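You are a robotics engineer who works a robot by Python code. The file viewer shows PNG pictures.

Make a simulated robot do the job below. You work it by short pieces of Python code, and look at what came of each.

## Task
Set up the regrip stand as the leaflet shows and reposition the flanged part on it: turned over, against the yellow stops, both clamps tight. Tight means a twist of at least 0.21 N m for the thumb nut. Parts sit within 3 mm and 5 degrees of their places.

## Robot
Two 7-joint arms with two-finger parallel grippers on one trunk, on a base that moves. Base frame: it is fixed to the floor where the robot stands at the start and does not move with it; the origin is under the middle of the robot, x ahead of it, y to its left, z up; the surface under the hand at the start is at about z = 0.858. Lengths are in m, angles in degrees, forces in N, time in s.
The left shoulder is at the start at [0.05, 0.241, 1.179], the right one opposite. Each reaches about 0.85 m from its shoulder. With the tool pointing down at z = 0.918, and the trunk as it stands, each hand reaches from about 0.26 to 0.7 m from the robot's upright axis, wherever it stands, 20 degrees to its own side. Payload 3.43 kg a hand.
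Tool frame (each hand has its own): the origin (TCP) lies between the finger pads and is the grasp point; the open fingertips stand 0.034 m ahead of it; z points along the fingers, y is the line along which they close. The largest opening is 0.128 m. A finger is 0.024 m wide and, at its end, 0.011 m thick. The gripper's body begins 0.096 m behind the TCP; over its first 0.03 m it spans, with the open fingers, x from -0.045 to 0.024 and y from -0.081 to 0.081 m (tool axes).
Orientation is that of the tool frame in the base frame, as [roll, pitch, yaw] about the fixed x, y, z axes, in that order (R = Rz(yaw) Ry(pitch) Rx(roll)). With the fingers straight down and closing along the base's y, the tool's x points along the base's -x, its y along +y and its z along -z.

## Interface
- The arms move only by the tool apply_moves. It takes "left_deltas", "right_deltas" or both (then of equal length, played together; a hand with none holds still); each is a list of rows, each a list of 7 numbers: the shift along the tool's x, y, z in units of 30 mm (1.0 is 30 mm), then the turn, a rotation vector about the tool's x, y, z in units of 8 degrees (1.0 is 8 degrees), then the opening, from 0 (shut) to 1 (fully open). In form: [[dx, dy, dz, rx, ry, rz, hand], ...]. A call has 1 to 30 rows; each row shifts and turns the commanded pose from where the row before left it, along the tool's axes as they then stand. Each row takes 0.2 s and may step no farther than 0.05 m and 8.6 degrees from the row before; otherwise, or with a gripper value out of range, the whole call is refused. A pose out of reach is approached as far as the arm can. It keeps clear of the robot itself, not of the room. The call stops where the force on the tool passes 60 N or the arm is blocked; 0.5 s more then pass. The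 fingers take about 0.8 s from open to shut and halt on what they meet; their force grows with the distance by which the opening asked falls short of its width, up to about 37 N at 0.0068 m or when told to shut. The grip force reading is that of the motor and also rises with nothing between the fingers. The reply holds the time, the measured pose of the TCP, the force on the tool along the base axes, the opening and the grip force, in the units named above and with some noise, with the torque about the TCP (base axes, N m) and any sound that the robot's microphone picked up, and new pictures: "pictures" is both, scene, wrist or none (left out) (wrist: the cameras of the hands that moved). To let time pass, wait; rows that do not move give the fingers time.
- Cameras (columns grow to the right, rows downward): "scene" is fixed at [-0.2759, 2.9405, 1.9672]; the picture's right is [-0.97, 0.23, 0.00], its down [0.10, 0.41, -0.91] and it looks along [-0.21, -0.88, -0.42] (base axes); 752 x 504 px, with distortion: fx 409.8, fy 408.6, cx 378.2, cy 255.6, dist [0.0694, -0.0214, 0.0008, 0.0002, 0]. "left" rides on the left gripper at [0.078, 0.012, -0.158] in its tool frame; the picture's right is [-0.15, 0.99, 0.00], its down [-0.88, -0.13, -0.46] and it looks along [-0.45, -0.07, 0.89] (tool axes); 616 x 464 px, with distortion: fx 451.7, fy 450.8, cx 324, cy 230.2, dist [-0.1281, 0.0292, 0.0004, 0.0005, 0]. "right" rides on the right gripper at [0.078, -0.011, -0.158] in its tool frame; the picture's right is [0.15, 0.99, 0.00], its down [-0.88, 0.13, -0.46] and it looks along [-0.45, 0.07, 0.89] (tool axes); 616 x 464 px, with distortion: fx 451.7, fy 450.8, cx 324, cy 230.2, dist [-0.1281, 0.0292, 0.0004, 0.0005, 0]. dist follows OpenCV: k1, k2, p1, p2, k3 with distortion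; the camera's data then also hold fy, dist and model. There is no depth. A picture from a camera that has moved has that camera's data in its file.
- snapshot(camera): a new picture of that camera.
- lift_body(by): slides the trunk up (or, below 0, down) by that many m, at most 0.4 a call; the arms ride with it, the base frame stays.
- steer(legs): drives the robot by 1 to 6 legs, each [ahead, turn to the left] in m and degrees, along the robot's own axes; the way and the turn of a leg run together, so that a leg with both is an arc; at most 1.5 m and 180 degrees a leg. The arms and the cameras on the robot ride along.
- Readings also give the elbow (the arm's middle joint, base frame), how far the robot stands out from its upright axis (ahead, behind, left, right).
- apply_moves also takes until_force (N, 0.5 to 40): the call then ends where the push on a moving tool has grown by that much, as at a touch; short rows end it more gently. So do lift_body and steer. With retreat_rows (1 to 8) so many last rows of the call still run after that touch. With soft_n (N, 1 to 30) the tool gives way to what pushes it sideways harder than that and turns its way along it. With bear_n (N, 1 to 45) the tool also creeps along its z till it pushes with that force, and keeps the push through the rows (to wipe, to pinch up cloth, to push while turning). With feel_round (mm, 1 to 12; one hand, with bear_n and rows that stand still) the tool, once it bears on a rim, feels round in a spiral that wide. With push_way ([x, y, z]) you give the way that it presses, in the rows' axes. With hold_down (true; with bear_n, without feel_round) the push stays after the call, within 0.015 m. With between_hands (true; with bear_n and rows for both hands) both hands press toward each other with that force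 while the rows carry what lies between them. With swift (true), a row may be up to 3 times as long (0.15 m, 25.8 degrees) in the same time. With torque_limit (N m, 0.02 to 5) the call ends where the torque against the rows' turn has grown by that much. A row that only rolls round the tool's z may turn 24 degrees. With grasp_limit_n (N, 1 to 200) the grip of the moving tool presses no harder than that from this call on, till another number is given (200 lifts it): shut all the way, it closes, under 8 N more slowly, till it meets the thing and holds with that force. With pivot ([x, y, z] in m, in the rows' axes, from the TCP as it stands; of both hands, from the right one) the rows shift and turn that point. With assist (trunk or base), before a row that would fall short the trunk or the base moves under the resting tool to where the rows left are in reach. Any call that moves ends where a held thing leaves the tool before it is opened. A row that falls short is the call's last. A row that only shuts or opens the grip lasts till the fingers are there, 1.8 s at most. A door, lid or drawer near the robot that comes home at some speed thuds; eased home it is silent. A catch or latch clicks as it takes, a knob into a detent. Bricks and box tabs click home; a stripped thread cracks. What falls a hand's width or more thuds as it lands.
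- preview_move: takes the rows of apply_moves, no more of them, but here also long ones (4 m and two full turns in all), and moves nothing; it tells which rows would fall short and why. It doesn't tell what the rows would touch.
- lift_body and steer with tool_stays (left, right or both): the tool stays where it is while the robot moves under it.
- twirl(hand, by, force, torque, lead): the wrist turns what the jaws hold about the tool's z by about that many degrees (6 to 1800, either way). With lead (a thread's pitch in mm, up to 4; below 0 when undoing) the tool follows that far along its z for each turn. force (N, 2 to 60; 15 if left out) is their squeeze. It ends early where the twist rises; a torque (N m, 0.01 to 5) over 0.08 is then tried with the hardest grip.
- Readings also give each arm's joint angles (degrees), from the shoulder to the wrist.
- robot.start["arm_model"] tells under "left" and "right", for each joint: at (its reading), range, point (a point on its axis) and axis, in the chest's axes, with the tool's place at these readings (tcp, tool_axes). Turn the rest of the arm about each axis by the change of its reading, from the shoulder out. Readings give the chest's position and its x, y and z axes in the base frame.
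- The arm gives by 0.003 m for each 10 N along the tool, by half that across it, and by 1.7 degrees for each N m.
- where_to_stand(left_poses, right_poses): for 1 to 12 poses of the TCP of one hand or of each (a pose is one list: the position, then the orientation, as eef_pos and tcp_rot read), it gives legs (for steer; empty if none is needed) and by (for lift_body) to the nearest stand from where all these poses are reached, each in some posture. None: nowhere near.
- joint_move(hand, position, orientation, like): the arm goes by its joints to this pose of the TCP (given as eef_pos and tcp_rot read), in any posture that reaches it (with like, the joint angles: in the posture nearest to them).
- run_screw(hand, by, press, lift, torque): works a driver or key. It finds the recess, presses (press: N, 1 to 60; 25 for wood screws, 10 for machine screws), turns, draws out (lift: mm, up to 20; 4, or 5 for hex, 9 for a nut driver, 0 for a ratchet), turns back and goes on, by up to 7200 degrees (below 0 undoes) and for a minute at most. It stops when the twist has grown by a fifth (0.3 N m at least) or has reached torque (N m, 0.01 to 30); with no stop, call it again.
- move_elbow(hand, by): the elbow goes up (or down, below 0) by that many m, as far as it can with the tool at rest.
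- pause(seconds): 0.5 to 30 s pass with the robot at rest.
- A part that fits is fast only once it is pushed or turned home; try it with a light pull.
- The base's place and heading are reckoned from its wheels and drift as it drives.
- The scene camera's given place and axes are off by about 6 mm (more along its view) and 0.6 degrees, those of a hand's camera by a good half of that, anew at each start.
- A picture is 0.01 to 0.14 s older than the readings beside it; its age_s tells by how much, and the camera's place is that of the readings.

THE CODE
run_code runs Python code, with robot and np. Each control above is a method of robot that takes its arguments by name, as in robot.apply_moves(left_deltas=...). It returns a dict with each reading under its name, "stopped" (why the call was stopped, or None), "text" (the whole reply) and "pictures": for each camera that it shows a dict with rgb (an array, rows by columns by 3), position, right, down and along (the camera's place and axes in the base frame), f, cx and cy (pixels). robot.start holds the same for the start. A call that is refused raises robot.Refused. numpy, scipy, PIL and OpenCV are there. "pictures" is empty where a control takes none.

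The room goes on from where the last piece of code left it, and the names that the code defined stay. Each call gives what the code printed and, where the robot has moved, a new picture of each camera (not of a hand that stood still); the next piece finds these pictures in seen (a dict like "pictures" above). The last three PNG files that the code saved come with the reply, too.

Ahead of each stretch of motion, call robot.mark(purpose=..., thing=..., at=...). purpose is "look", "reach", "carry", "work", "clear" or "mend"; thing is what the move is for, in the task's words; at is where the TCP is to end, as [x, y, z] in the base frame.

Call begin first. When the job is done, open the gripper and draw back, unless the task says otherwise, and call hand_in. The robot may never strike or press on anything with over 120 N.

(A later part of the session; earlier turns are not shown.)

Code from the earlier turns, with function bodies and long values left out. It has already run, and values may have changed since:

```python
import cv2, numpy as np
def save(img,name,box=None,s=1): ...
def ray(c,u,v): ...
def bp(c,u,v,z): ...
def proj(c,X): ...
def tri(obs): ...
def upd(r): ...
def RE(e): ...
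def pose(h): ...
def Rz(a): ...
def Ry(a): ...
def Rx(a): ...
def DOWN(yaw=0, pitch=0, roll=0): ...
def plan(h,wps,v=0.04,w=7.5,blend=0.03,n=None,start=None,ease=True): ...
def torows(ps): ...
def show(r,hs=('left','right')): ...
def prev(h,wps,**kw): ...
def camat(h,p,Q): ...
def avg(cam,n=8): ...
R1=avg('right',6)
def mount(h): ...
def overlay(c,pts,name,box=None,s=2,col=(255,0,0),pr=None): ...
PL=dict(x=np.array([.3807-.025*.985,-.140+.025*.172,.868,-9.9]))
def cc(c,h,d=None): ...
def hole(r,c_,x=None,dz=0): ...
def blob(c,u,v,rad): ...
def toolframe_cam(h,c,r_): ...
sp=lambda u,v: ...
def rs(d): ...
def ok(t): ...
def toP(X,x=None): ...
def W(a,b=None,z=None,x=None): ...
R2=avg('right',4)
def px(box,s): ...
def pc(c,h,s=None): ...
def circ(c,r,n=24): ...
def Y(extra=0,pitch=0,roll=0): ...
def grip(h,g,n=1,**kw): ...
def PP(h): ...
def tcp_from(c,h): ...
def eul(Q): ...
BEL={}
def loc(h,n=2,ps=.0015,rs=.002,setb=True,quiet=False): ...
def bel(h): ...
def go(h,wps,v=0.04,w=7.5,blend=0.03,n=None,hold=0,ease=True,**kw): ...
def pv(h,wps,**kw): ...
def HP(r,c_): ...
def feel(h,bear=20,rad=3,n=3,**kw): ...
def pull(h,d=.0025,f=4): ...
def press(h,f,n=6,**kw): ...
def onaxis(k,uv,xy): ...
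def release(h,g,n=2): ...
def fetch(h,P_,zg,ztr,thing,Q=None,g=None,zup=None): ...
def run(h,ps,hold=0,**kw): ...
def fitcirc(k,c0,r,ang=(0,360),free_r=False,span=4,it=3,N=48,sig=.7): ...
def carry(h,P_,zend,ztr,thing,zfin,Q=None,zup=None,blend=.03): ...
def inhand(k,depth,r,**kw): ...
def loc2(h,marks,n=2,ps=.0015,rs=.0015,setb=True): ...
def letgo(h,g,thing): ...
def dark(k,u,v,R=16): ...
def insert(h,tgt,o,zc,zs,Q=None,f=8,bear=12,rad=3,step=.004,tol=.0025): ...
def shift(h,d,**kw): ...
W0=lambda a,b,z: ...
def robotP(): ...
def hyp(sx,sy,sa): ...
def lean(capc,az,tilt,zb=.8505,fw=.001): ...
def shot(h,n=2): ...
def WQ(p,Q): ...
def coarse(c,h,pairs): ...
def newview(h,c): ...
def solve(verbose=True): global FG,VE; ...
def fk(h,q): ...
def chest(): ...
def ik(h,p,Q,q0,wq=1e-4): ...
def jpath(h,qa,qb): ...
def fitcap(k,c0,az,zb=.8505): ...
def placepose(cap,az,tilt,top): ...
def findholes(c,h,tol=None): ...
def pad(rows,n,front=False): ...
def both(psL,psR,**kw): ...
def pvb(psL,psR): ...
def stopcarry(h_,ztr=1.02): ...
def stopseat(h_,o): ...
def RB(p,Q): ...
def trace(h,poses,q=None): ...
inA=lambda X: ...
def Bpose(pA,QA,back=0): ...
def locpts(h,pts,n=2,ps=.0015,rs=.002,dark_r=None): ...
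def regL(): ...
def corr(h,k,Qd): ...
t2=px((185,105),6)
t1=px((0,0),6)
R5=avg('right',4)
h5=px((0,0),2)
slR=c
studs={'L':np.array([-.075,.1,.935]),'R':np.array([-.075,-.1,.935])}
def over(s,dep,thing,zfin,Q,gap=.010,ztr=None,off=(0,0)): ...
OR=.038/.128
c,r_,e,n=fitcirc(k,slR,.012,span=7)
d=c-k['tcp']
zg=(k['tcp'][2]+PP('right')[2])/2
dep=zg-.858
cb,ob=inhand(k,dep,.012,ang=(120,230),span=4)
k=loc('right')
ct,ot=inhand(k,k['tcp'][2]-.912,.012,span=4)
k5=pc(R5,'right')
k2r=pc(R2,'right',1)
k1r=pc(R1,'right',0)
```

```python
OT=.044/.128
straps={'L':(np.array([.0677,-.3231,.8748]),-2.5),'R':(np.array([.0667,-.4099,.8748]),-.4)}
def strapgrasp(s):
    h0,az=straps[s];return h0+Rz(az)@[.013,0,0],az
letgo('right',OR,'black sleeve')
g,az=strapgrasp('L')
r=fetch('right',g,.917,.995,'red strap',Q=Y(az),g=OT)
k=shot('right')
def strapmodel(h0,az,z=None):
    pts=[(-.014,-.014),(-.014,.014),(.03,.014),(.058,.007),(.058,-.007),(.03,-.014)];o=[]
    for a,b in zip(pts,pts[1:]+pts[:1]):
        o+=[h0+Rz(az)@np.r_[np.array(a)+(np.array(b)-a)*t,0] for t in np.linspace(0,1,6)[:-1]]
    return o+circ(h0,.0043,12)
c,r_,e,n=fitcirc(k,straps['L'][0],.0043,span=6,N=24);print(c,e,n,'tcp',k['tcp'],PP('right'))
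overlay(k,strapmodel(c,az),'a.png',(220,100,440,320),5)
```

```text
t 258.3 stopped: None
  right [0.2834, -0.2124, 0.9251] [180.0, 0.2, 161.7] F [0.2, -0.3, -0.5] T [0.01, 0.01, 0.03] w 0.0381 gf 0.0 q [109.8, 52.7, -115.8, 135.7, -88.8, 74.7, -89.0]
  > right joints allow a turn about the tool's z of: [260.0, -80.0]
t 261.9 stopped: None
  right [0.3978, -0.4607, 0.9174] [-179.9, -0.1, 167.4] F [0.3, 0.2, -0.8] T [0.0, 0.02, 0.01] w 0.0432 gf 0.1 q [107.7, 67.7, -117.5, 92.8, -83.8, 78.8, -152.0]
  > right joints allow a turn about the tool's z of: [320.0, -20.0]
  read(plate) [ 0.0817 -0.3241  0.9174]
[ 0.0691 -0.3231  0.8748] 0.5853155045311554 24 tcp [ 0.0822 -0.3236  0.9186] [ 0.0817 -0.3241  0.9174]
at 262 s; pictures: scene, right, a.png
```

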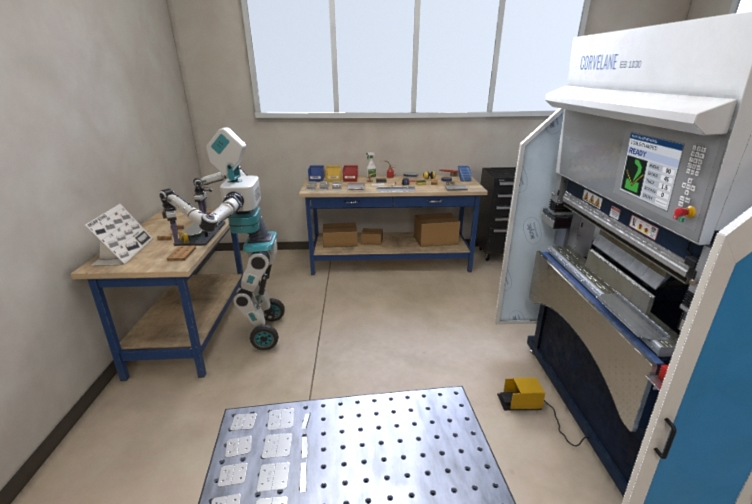

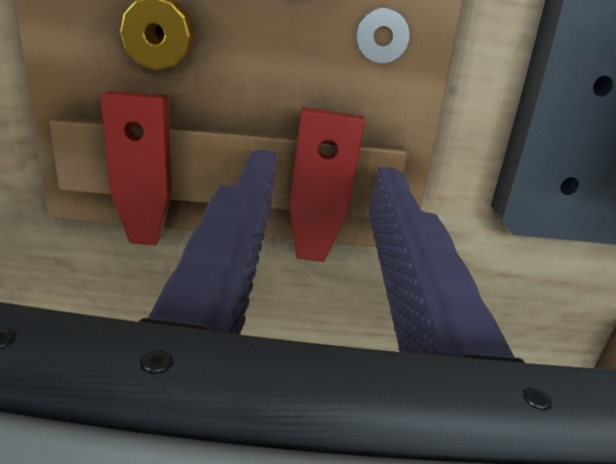

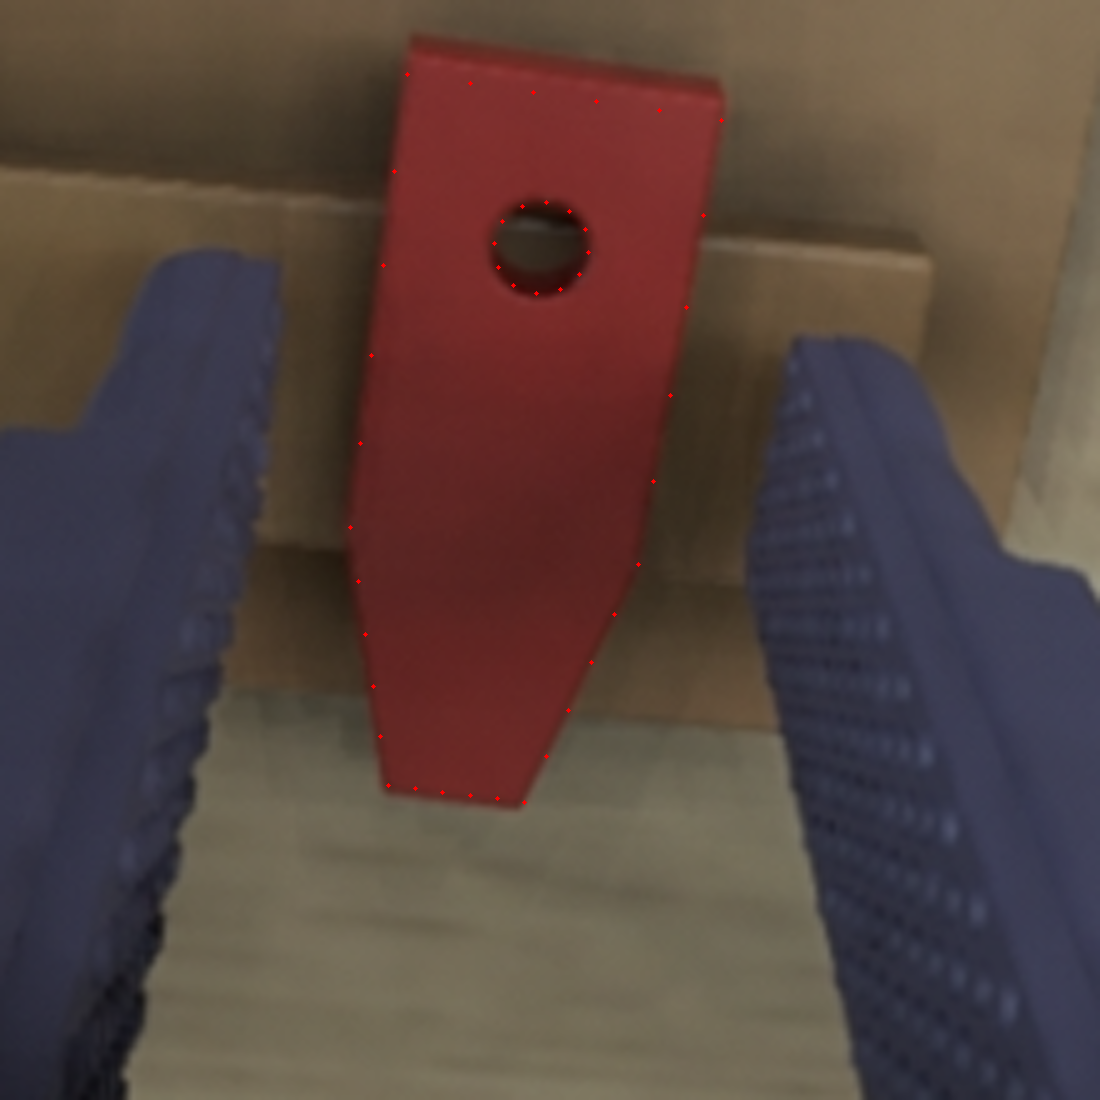

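```python
def strapmodel(h0,az,z=None):
    pts=[(-.016,-.014),(-.016,.014),(.031,.014),(.0585,.007),(.0585,-.007),(.031,-.014)];o=[]
    for a,b in zip(pts,pts[1:]+pts[:1]):
        o+=[h0+Rz(az)@np.r_[np.array(a)+(np.array(b)-a)*t,0] for t in np.linspace(0,1,6)[:-1]]
    return o+circ(h0,.0046,12)
def strapdown(k,c,az):
    g=c+Rz(az)@[.013,0,0];zr=(k['tcp'][2]+PP('right')[2])/2
    shift('right',[g[0]-k['tcp'][0],g[1]-k['tcp'][1],.9022-zr],v=.008)
    grip('right',0)
    k=shot('right');zg=(k['tcp'][2]+PP('right')[2])/2
    BEL['right']=(W((k['tcp']+PP('right'))/2),bel('right')[1]);return zg-.8665
dep=strapdown(k,c,az);print(dep)
r=over('L',dep,'red strap',.912+dep,Y(0),gap=.008,off=(-.013,0))
k=loc('right')
def strapfit(k,dep):
    c0=k['tcp']+k['Q']@[.013,0,dep-.008];c,r_,e,n=fitcirc(k,c0,.0046,span=5,N=32);print('hole',c,round(e,2),n,c-k['tcp'])
    overlay(k,strapmodel(c,0)+circ(studs['L'],.004,8)+circ(studs['R'],.004,8),'a.png',(220,80,440,300),5);return c
c=strapfit(k,dep)
```

```text
t 263.0 stopped: None
  right [0.3972, -0.4607, 0.9018] [-179.9, -0.1, 167.4] F [-0.1, 0.1, -0.1] T [0.03, 0.02, 0.0] w 0.0432 gf 0.1 q [105.8, 67.5, -117.9, 92.6, -84.4, 76.7, -151.9]
  > right joints allow a turn about the tool's z of: [320.0, -20.0]
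  read(plate) [ 0.0811 -0.3242  0.9018]
t 263.9 stopped: None
  right [0.3972, -0.4607, 0.9018] [-179.9, -0.1, 167.4] F [0.1, -0.3, -0.2] T [0.04, 0.05, -0.01] w 0.0272 gf 37.6 q [105.8, 67.5, -117.8, 92.6, -84.4, 76.7, -151.9]
  > right joints allow a turn about the tool's z of: [320.0, -20.0]
0.03569858655941682
t 268.0 stopped: None
  right [0.3312, -0.0175, 0.9777] [179.9, -0.1, 170.1] F [0.2, 0.3, -1.3] T [-0.02, -0.01, -0.01] w 0.0272 gf 36.7 q [111.4, 11.9, -103.8, 111.2, -73.1, 74.4, -83.3]
  > right joints allow a turn about the tool's z of: [300.0, -90.0]
  read(plate) [-0.0613  0.1007  0.9777]
right holes 6 e [ 0.0024  0.0001 -0.     -0.0001  0.0006  0.0004] 
  tcp(plate) [-0.0623  0.1014  0.9777] [ 179.96   -0.17 -179.76] cam-read [-0.0621  0.0988  0.9777] bel [-0.062   0.1     0.9787]
hole [-0.0753  0.1012  0.9501] 0.24 32 [-0.013  -0.0002 -0.0277]
at 268 s; pictures: scene, right, a.png
```

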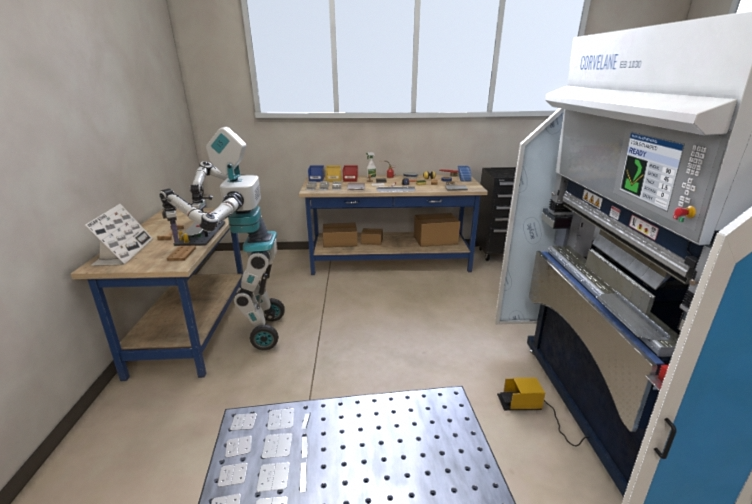

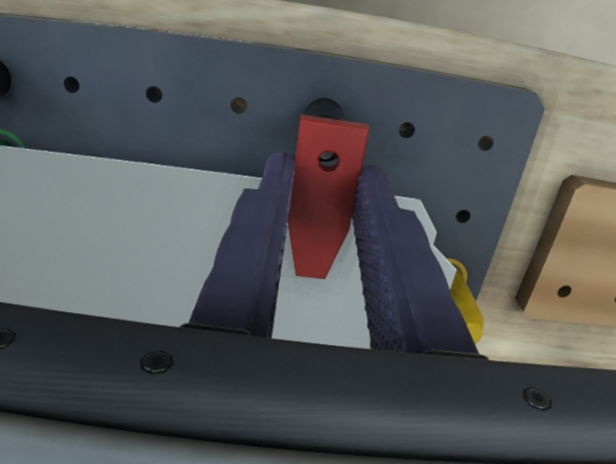

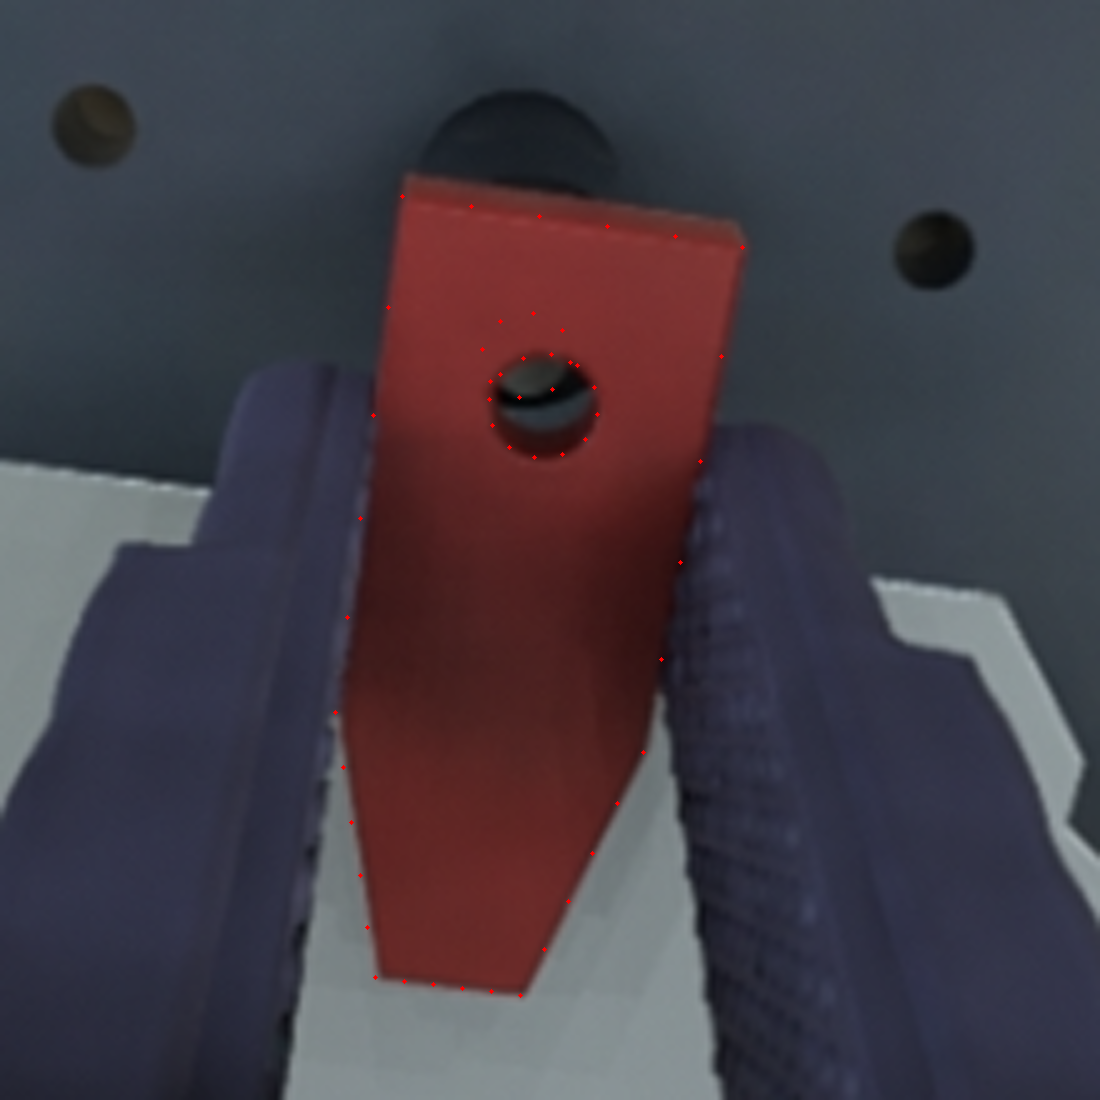

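```python
r=insert('right',studs['L'],c-k['tcp'],.935+dep,.912+dep,f=6,bear=8,rad=2.5,step=.005)
k=loc('right');c=strapfit(k,dep)
```

```text
t 270.4 stopped: stopped in row 8 (right hand): the force on the tool changed by as much as was asked; the commanded pose now lies on the row's line, as far along as the tool got
  right [0.3301, -0.0198, 0.9489] [179.9, 0.0, 170.1] F [0.1, 0.0, 0.7] T [0.03, 0.03, -0.02] w 0.0272 gf 36.8 q [109.7, 11.3, -107.1, 111.8, -76.1, 71.1, -82.4]
  > right joints allow a turn about the tool's z of: [290.0, -90.0]
  > stopped in row 8 (right hand): the force on the tool changed by as much as was asked; the commanded pose now lies on the row's line, as far along as the tool got
  read(plate) [-0.062   0.0982  0.9489]
right holes 6 e [-0.0003 -0.0005 -0.0003  0.0003 -0.0004  0.0006] 
  tcp(plate) [-0.0623  0.0994  0.9493] [ 179.89    0.04 -179.79] cam-read [-0.0618  0.0999  0.9493] bel None
hole [-0.0741  0.1004  0.9216] 0.78 26 [-0.0117  0.001  -0.0277]
at 270 s; pictures: scene, right, a.png
```

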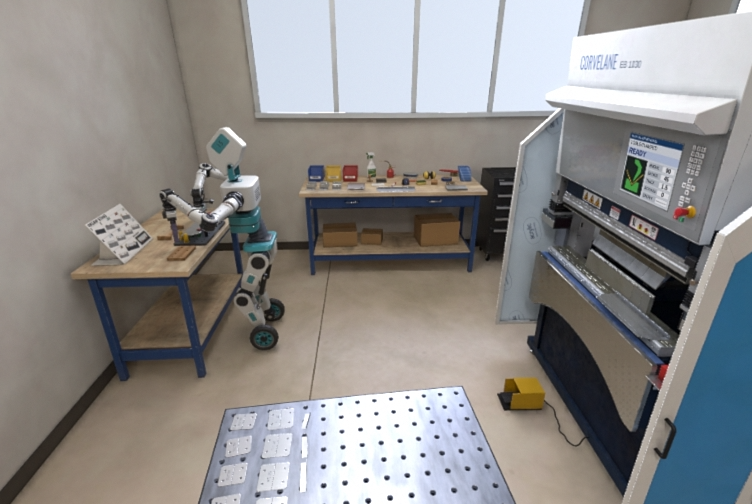

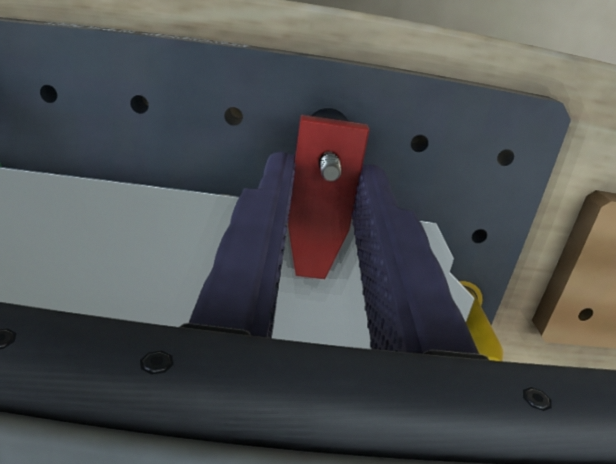

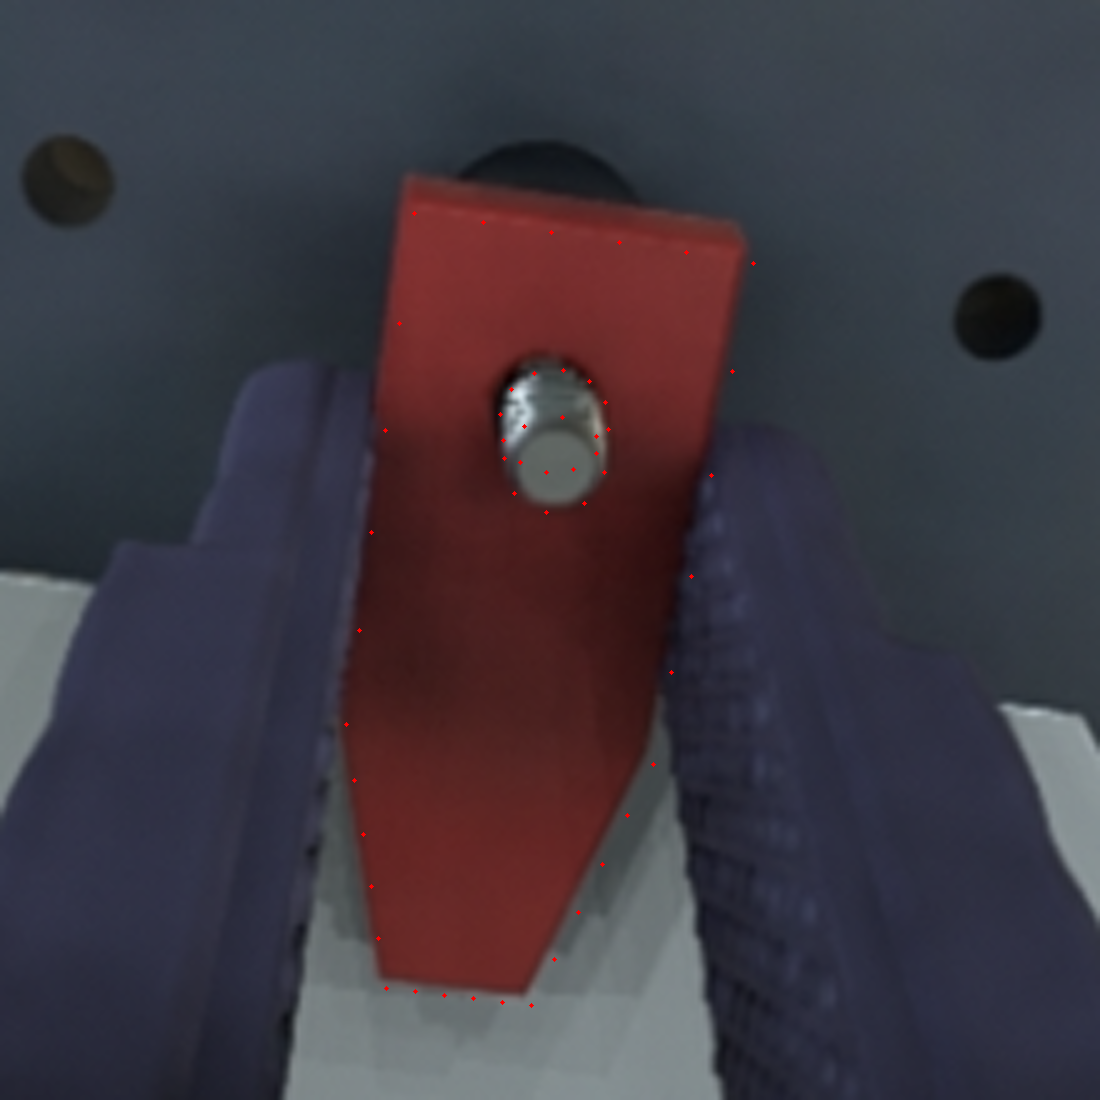

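```python
letgo('right',OT,'red strap')
KS1=loc('right');save(KS1['rgb'],'b.png',(220,80,440,300),4)
g,az=strapgrasp('R')
r=fetch('right',g,.917,1.0,'red strap',Q=Y(az),g=OT)
k=shot('right')
c,r_,e,n=fitcirc(k,straps['R'][0],.0046,span=6,N=24);print(c,e,n,'tcp',k['tcp'],PP('right'))
overlay(k,strapmodel(c,az),'a.png',(220,100,440,320),4)
```

```text
t 271.1 stopped: None
  right [0.3301, -0.0198, 0.9488] [179.9, -0.1, 170.1] F [-0.8, 0.5, -1.1] T [-0.01, 0.02, 0.0] w 0.0445 gf 0.1 q [109.7, 11.3, -107.1, 111.8, -76.1, 71.1, -82.4]
  > right joints allow a turn about the tool's z of: [290.0, -90.0]
right holes 6 e [-0.0004 -0.0005 -0.0002  0.0003 -0.0005  0.0006] 
  tcp(plate) [-0.0624  0.0994  0.9492] [ 179.91    0.02 -179.8 ] cam-read [-0.0619  0.1     0.9493] bel [-0.0623  0.0994  0.9493]
t 275.7 stopped: None
  right [0.3784, -0.5462, 0.9171] [-179.9, 0.0, 169.6] F [-0.9, 0.8, -0.4] T [-0.01, 0.0, -0.01] w 0.0445 gf 0.1 q [105.5, 73.0, -115.4, 82.2, -84.1, 80.2, -169.4]
  > right joints allow a turn about the tool's z of: [340.0, 0.0]
  read(plate) [ 0.0776 -0.4117  0.9171]
[ 0.0683 -0.4107  0.8748] 0.22925834721698463 24 tcp [ 0.0796 -0.4112  0.9163] [ 0.0776 -0.4117  0.9171]
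at 276 s; pictures: scene, right, b.png, a.png
```

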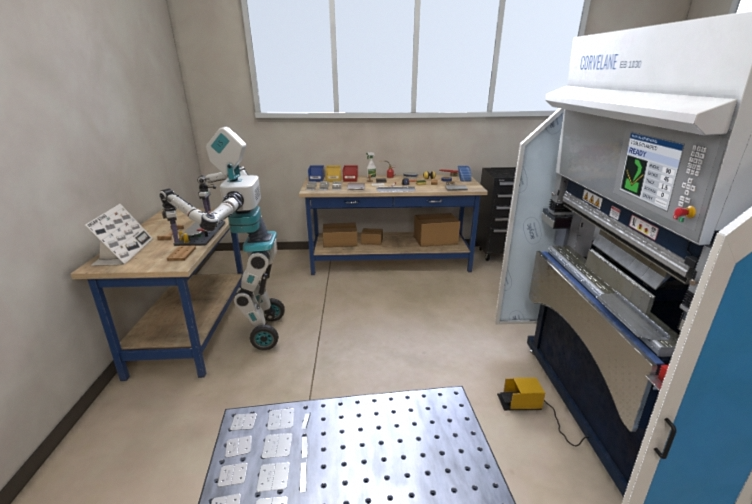

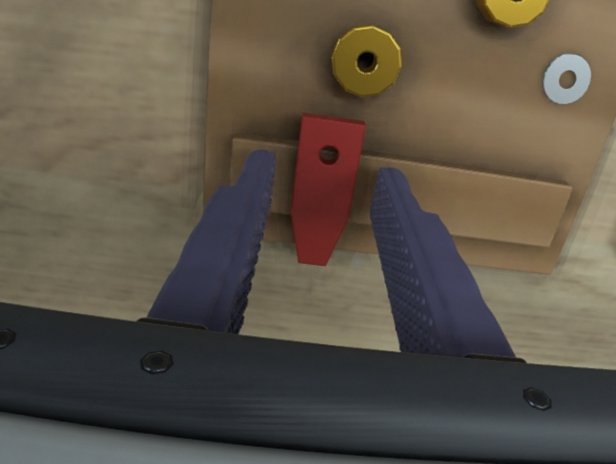

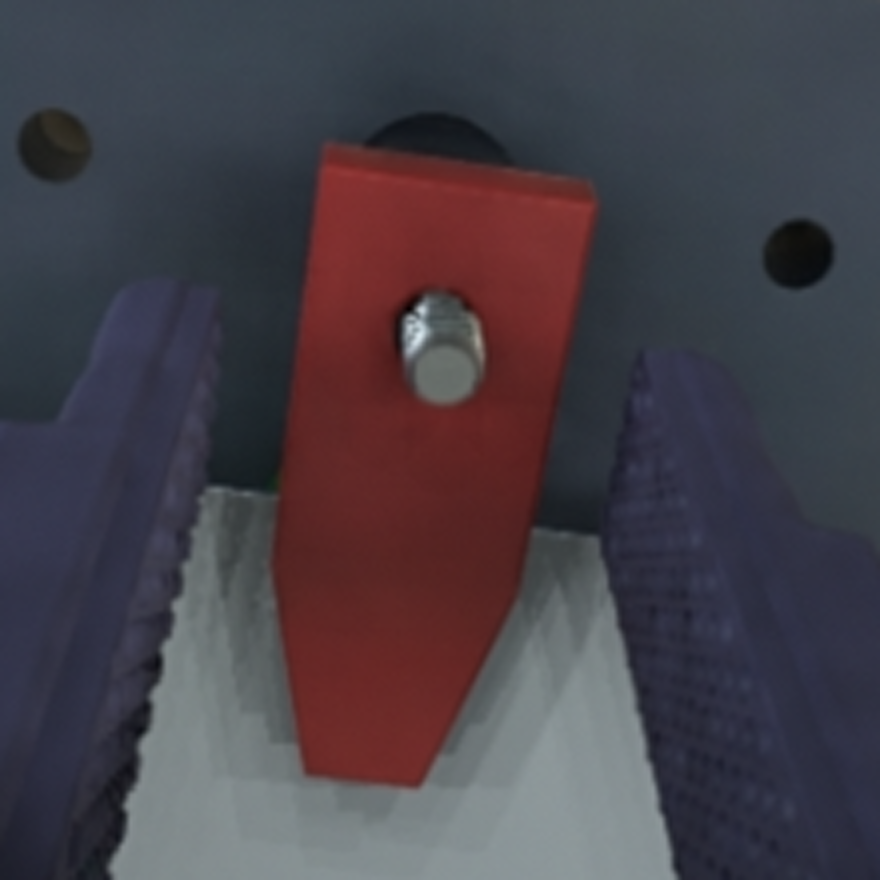

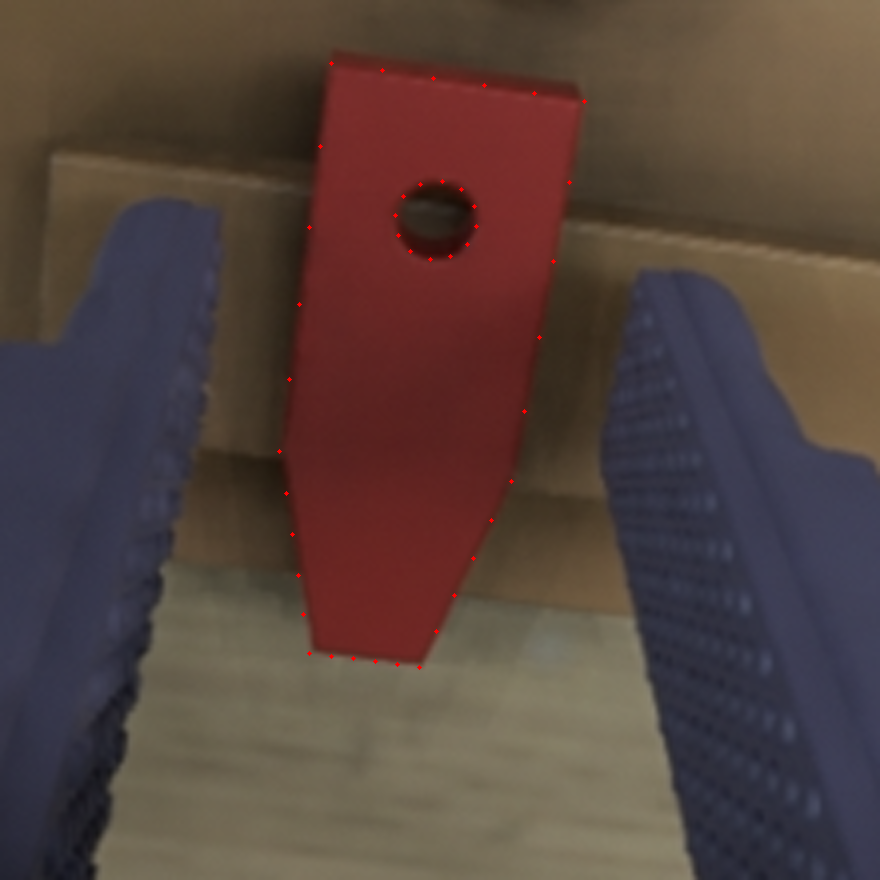

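```python
KSR=k
dep=strapdown(k,c,az);print(dep)
r=over('R',dep,'red strap',.912+dep,Y(0),gap=.008,off=(-.013,0))
k=loc('right');c=strapfit(k,dep)
```

```text
t 276.7 stopped: None
  right [0.3804, -0.546, 0.9041] [180.0, -0.1, 169.6] F [-0.1, 0.2, -0.4] T [0.02, 0.02, 0.0] w 0.0445 gf 0.0 q [103.6, 72.4, -115.7, 81.5, -84.0, 78.2, -169.6]
  > right joints allow a turn about the tool's z of: [340.0, 0.0]
  read(plate) [ 0.0795 -0.4111  0.9041]
t 277.9 stopped: None
  right [0.3809, -0.5458, 0.9042] [-179.9, 0.0, 169.4] F [0.5, -1.5, 0.0] T [0.03, 0.02, 0.02] w 0.0271 gf 37.2 q [103.6, 72.4, -115.6, 81.5, -84.0, 78.2, -169.2]
  > right joints allow a turn about the tool's z of: [340.0, 0.0]
0.037497407504076596
t 279.8 stopped: stopped in row 8 (right hand): the held thing left the tool; the commanded pose is now the measured one
  right [0.3585, -0.4654, 1.0073] [-179.7, 0.2, 169.3] F [0.0, -0.1, 0.8] T [0.01, 0.0, 0.0] w 0.0 gf 29.2 q [120.0, 74.9, -113.5, 100.1, -82.1, 94.1, -152.9]
  > right joints allow a turn about the tool's z of: [320.0, -20.0]
  > stopped in row 8 (right hand): the held thing left the tool; the commanded pose is now the measured one
  read(plate) [ 0.0439 -0.3356  1.0073]
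right holes 3 e [-0.0002 -0.001  -0.0001  0.0002  0.0002 -0.0009] 
  tcp(plate) [ 0.0446 -0.3351  1.0075] [-179.67    0.12  179.32] cam-read [ 0.0455 -0.3349  1.0079] bel None
hole [ 0.0339 -0.3346  0.978 ] 0.51 23 [-0.0107  0.0005 -0.0295]
at 280 s; pictures: scene, right, a.png
```

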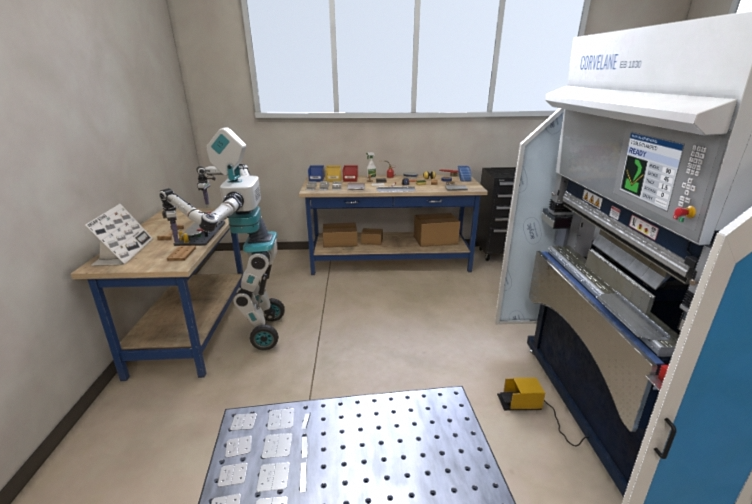

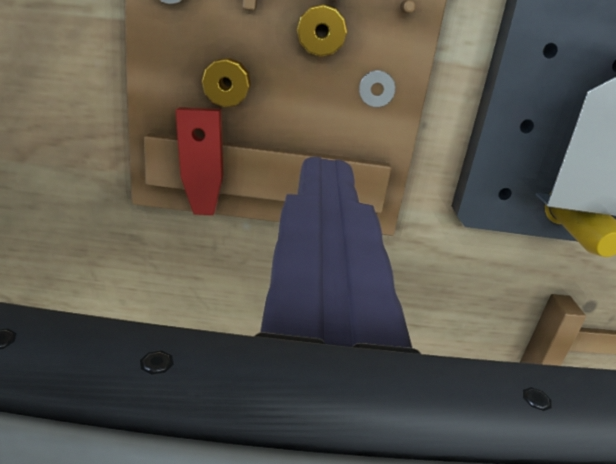

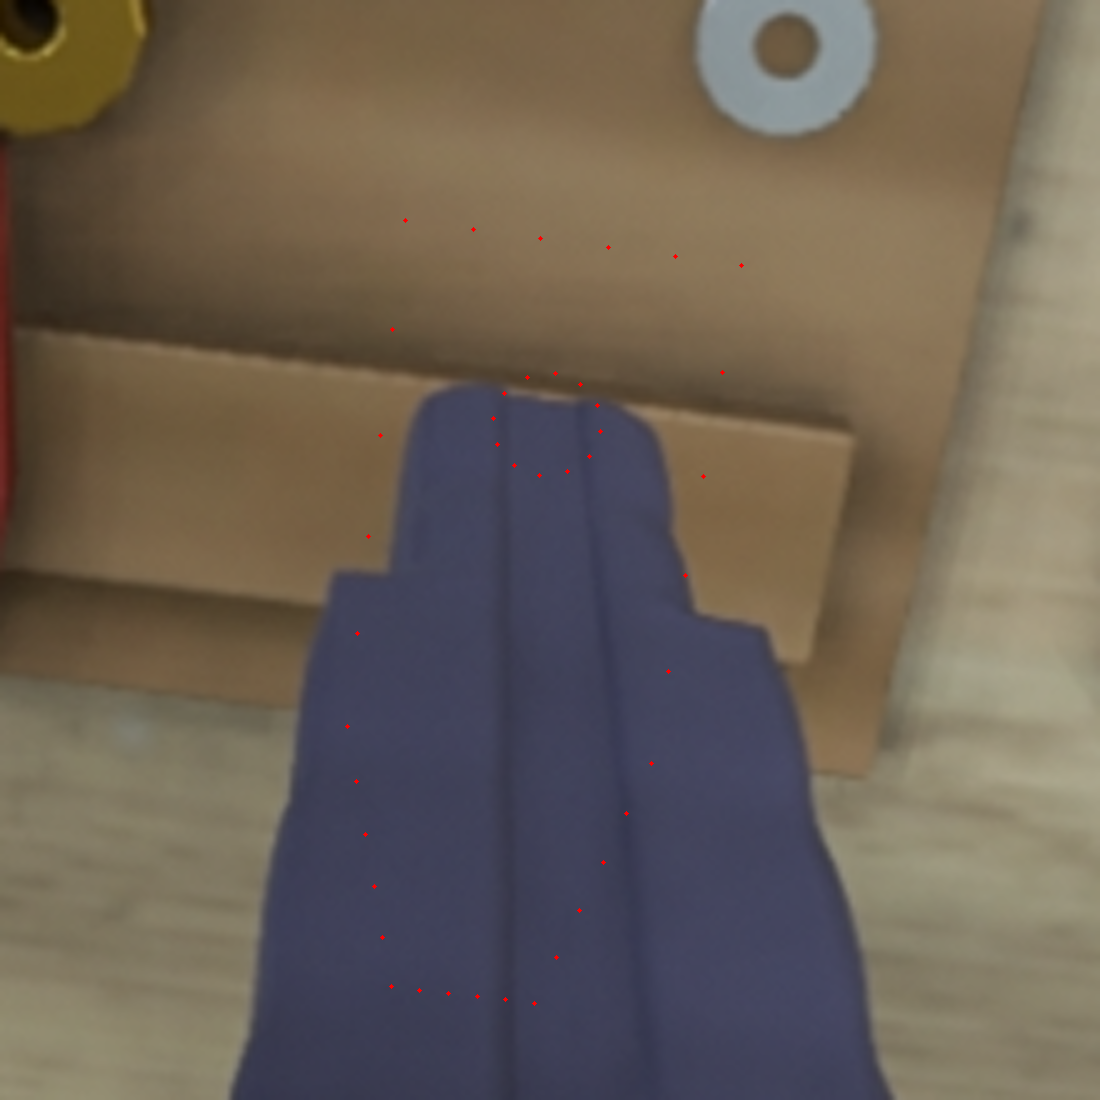

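```python
k=loc('right');KS3=k
c,r_,e,n=fitcirc(k,bp(k,198,134.5,.8748),.0046,span=3,N=24);print(c,e,n)
print('tip',bp(k,194.5,214,.8748),bp(k,214.5,214,.8748))
print(tri([(KSR,*proj(KSR,np.array([.0683,-.4107,.8748]))[0]),(k,*proj(k,c)[0]),(k2r,*t2(504,891)),(k1r,*t1(413,283))]))
overlay(k,strapmodel(c,-.4),'a.png',(130,50,290,230),6)
```

```text
right holes 3 e [-0.0002 -0.001  -0.0001  0.0002  0.0002 -0.0009] 
  tcp(plate) [ 0.0446 -0.3352  1.0075] [-179.67    0.12  179.31] cam-read [ 0.0455 -0.3349  1.0079] bel [ 0.0446 -0.3351  1.0075]
[ 0.0593 -0.416   0.8748] 0.2657470279698808 24
tip [ 0.1177 -0.4176  0.8748] [ 0.1158 -0.4033  0.8748]
(array([ 0.0647, -0.4114,  0.8769]), [array([-0.4, -6.4]), array([5.9, 9.7]), array([-1.7, -0.9]), array([-1.7, -2.3])])
at 280 s; pictures: a.png
```

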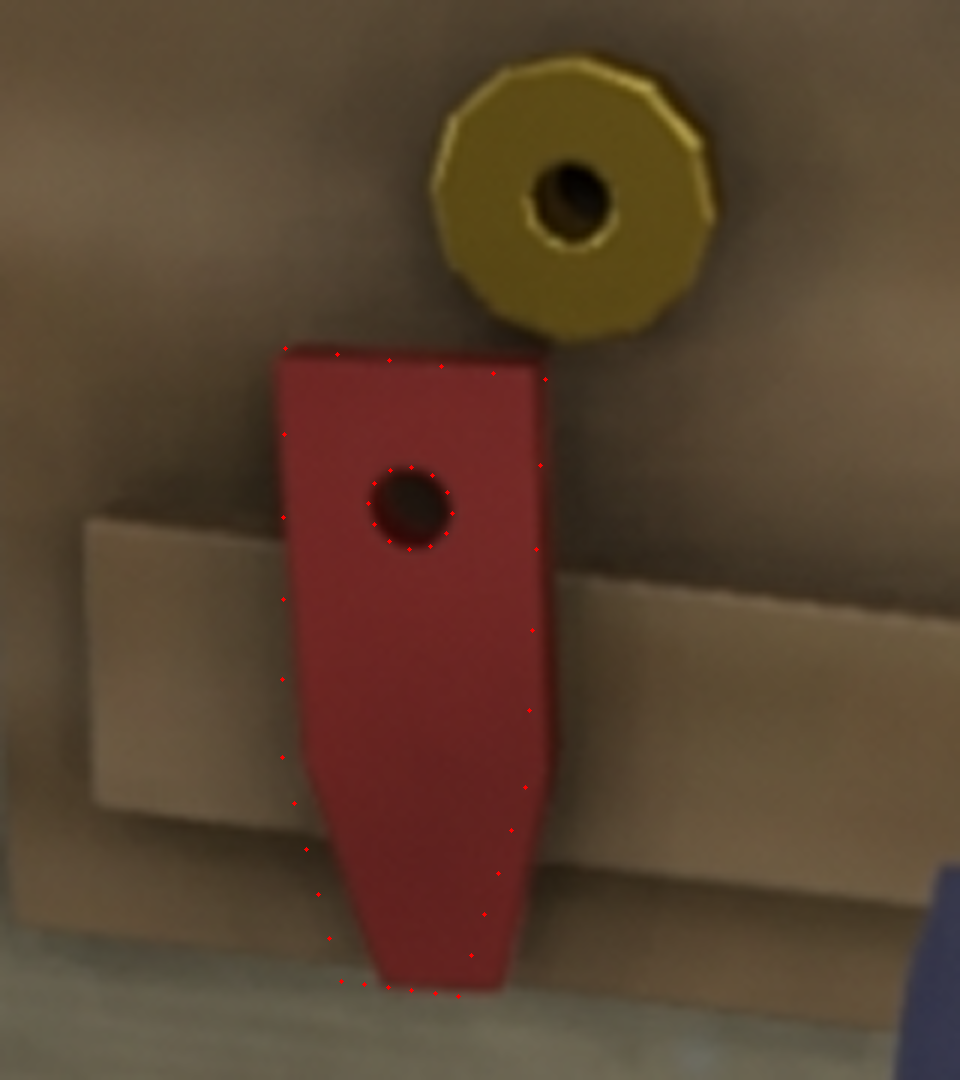

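```python
straps['R']=(np.array([.0593,-.416,.8748]),5.5)
g=straps['R'][0]+Rz(5.5)@[.012,0,0]
robot.mark(purpose='mend',thing='red strap',at=W(g[0],g[1],.901).tolist())
t=W(g[0],g[1],.914)
r=go('right',[(t+[0,0,.04],Y(0),OT),(t,None,None)],v=.025)
k=shot('right');c,r_,e,n=fitcirc(k,straps['R'][0],.0046,span=6,N=24);print(c,e,n,'tcp',k['tcp'],PP('right'))
g=c+Rz(5.5)@[.012,0,0];d=g-k['tcp'];print(d)
assert np.hypot(d[0],d[1])<.005
p0,Q0=bel('right');M=Rz(PL['x'][3]);dz=.897-k['tcp'][2]
r=go('right',[(p0+M@[d[0],d[1],-.006],None,None),(p0+M@[d[0],d[1],dz],None,None)],n=5,ease=False,until_force=3)
k=shot('right');print(k['tcp']);save(k['rgb'],'a.png',(220,100,440,320),4)
```

```text
t 281.6 stopped: None
  right [0.3711, -0.5464, 0.9138] [-179.8, 0.0, 170.3] F [-0.1, 0.9, 0.1] T [-0.02, 0.0, 0.01] w 0.044 gf 0.1 q [106.7, 74.6, -116.0, 83.8, -84.6, 80.7, -169.9]
  > right joints allow a turn about the tool's z of: [340.0, 0.0]
  read(plate) [ 0.0704 -0.4131  0.9138]
[ 0.0592 -0.4162  0.8748] 0.2889621826727726 24 tcp [ 0.0706 -0.4149  0.9136] [ 0.0704 -0.4131  0.9138]
[ 0.0006 -0.0002 -0.0388]
t 283.3 stopped: stopped in row 5 (right hand): the force on the tool changed by as much as was asked; the commanded pose now lies on the row's line, as far along as the tool got
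  right [0.3725, -0.5492, 0.9024] [-179.8, 0.0, 170.2] F [-0.4, 0.7, 1.5] T [0.06, -0.02, 0.03] w 0.044 gf 0.1 q [104.8, 74.0, -116.1, 82.9, -84.5, 78.7, -170.1]
  > right joints allow a turn about the tool's z of: [340.0, 0.0]
  > stopped in row 5 (right hand): the force on the tool changed by as much as was asked; the commanded pose now lies on the row's line, as far along as the tool got
  read(plate) [ 0.0723 -0.4156  0.9024]
[ 0.0731 -0.415   0.9022]
at 283 s; pictures: scene, right, a.png
```

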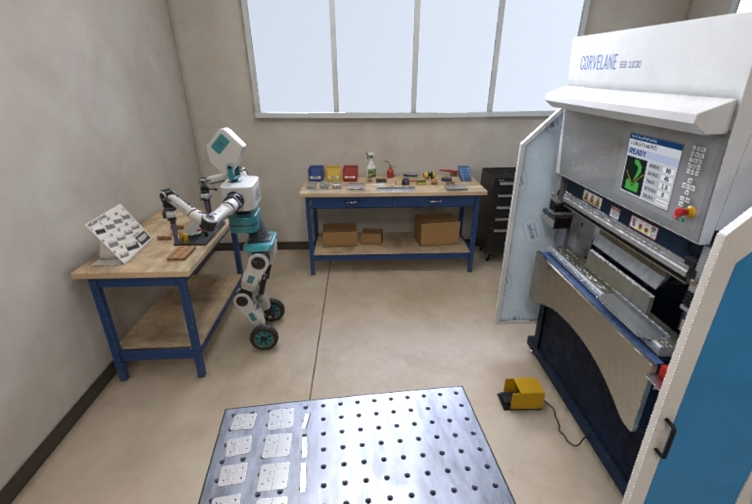

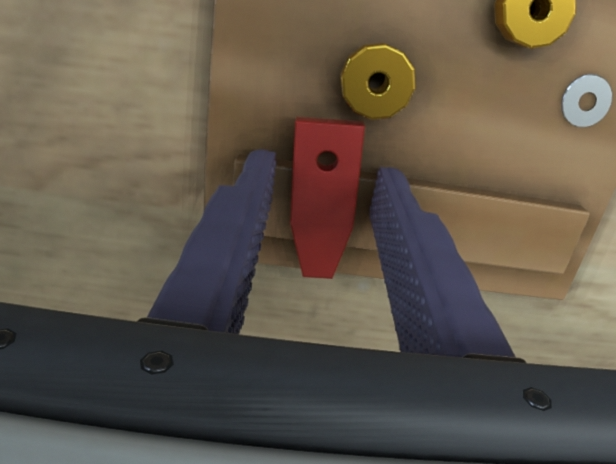

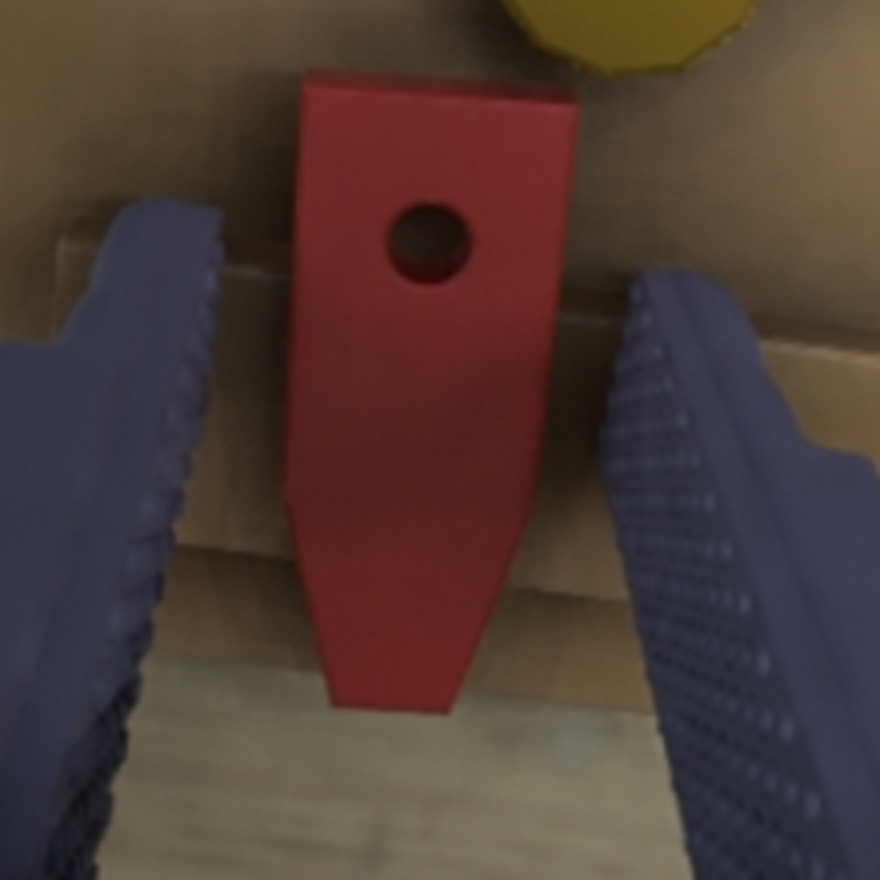

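```python
r=grip('right',0)
k=shot('right');zg=(k['tcp'][2]+PP('right')[2])/2;dep=.0348
BEL['right']=(W((k['tcp']+PP('right'))/2),pose('right')[1])
p0,Q0=bel('right')
r=run('right',[(p0,Q0,0),(p0+[0,0,.003],Q0,0),(p0+[0,0,.009],Q0,0),(p0+[0,0,.018],Q0,0)])
k1_=shot('right');save(np.hstack([k['rgb'][100:320,220:440],k1_['rgb'][100:320,220:440]]),'b.png',None,3)
assert r['right_grip_width']>.025
r=over('R',dep,'red strap',.912+dep,Y(0),gap=.008,off=(-.013,0))
k=loc('right');c=strapfit(k,dep+.0015)
```

```text
t 284.0 stopped: None
  right [0.373, -0.5491, 0.9013] [-179.8, 0.0, 170.2] F [0.0, 0.0, 0.5] T [0.02, -0.01, 0.02] w 0.0273 gf 37.0 q [104.7, 74.0, -116.1, 82.8, -84.5, 78.7, -170.3]
  > right joints allow a turn about the tool's z of: [340.0, 0.0]
t 285.1 stopped: None
  right [0.3726, -0.5488, 0.9202] [-179.8, 0.0, 170.2] F [0.2, 0.8, -1.2] T [0.01, 0.03, 0.02] w 0.0273 gf 37.2 q [106.5, 74.4, -114.8, 83.1, -84.6, 81.8, -170.3]
  > right joints allow a turn about the tool's z of: [340.0, 0.0]
  read(plate) [ 0.0723 -0.4152  0.9202]
t 288.6 stopped: None
  right [0.2951, -0.211, 0.9783] [-180.0, 0.2, 169.5] F [-0.3, 0.2, -0.8] T [-0.01, -0.02, 0.04] w 0.0273 gf 37.0 q [112.8, 53.3, -107.2, 132.9, -79.3, 82.0, -100.3]
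  > right joints allow a turn about the tool's z of: [280.0, -70.0]
  read(plate) [-0.063  -0.0962  0.9783]
right holes 6 e [-0.0005  0.0003 -0.0006 -0.0001 -0.0004 -0.0002] 
  tcp(plate) [-0.0631 -0.0976  0.9765] [179.98   0.2  179.74] cam-read [-0.0632 -0.097   0.9758] bel [-0.062  -0.1     0.9778]
hole [-0.075  -0.0975  0.9481] 0.19 32 [-0.0119  0.0001 -0.0283]
at 289 s; pictures: scene, right, b.png, a.png
```

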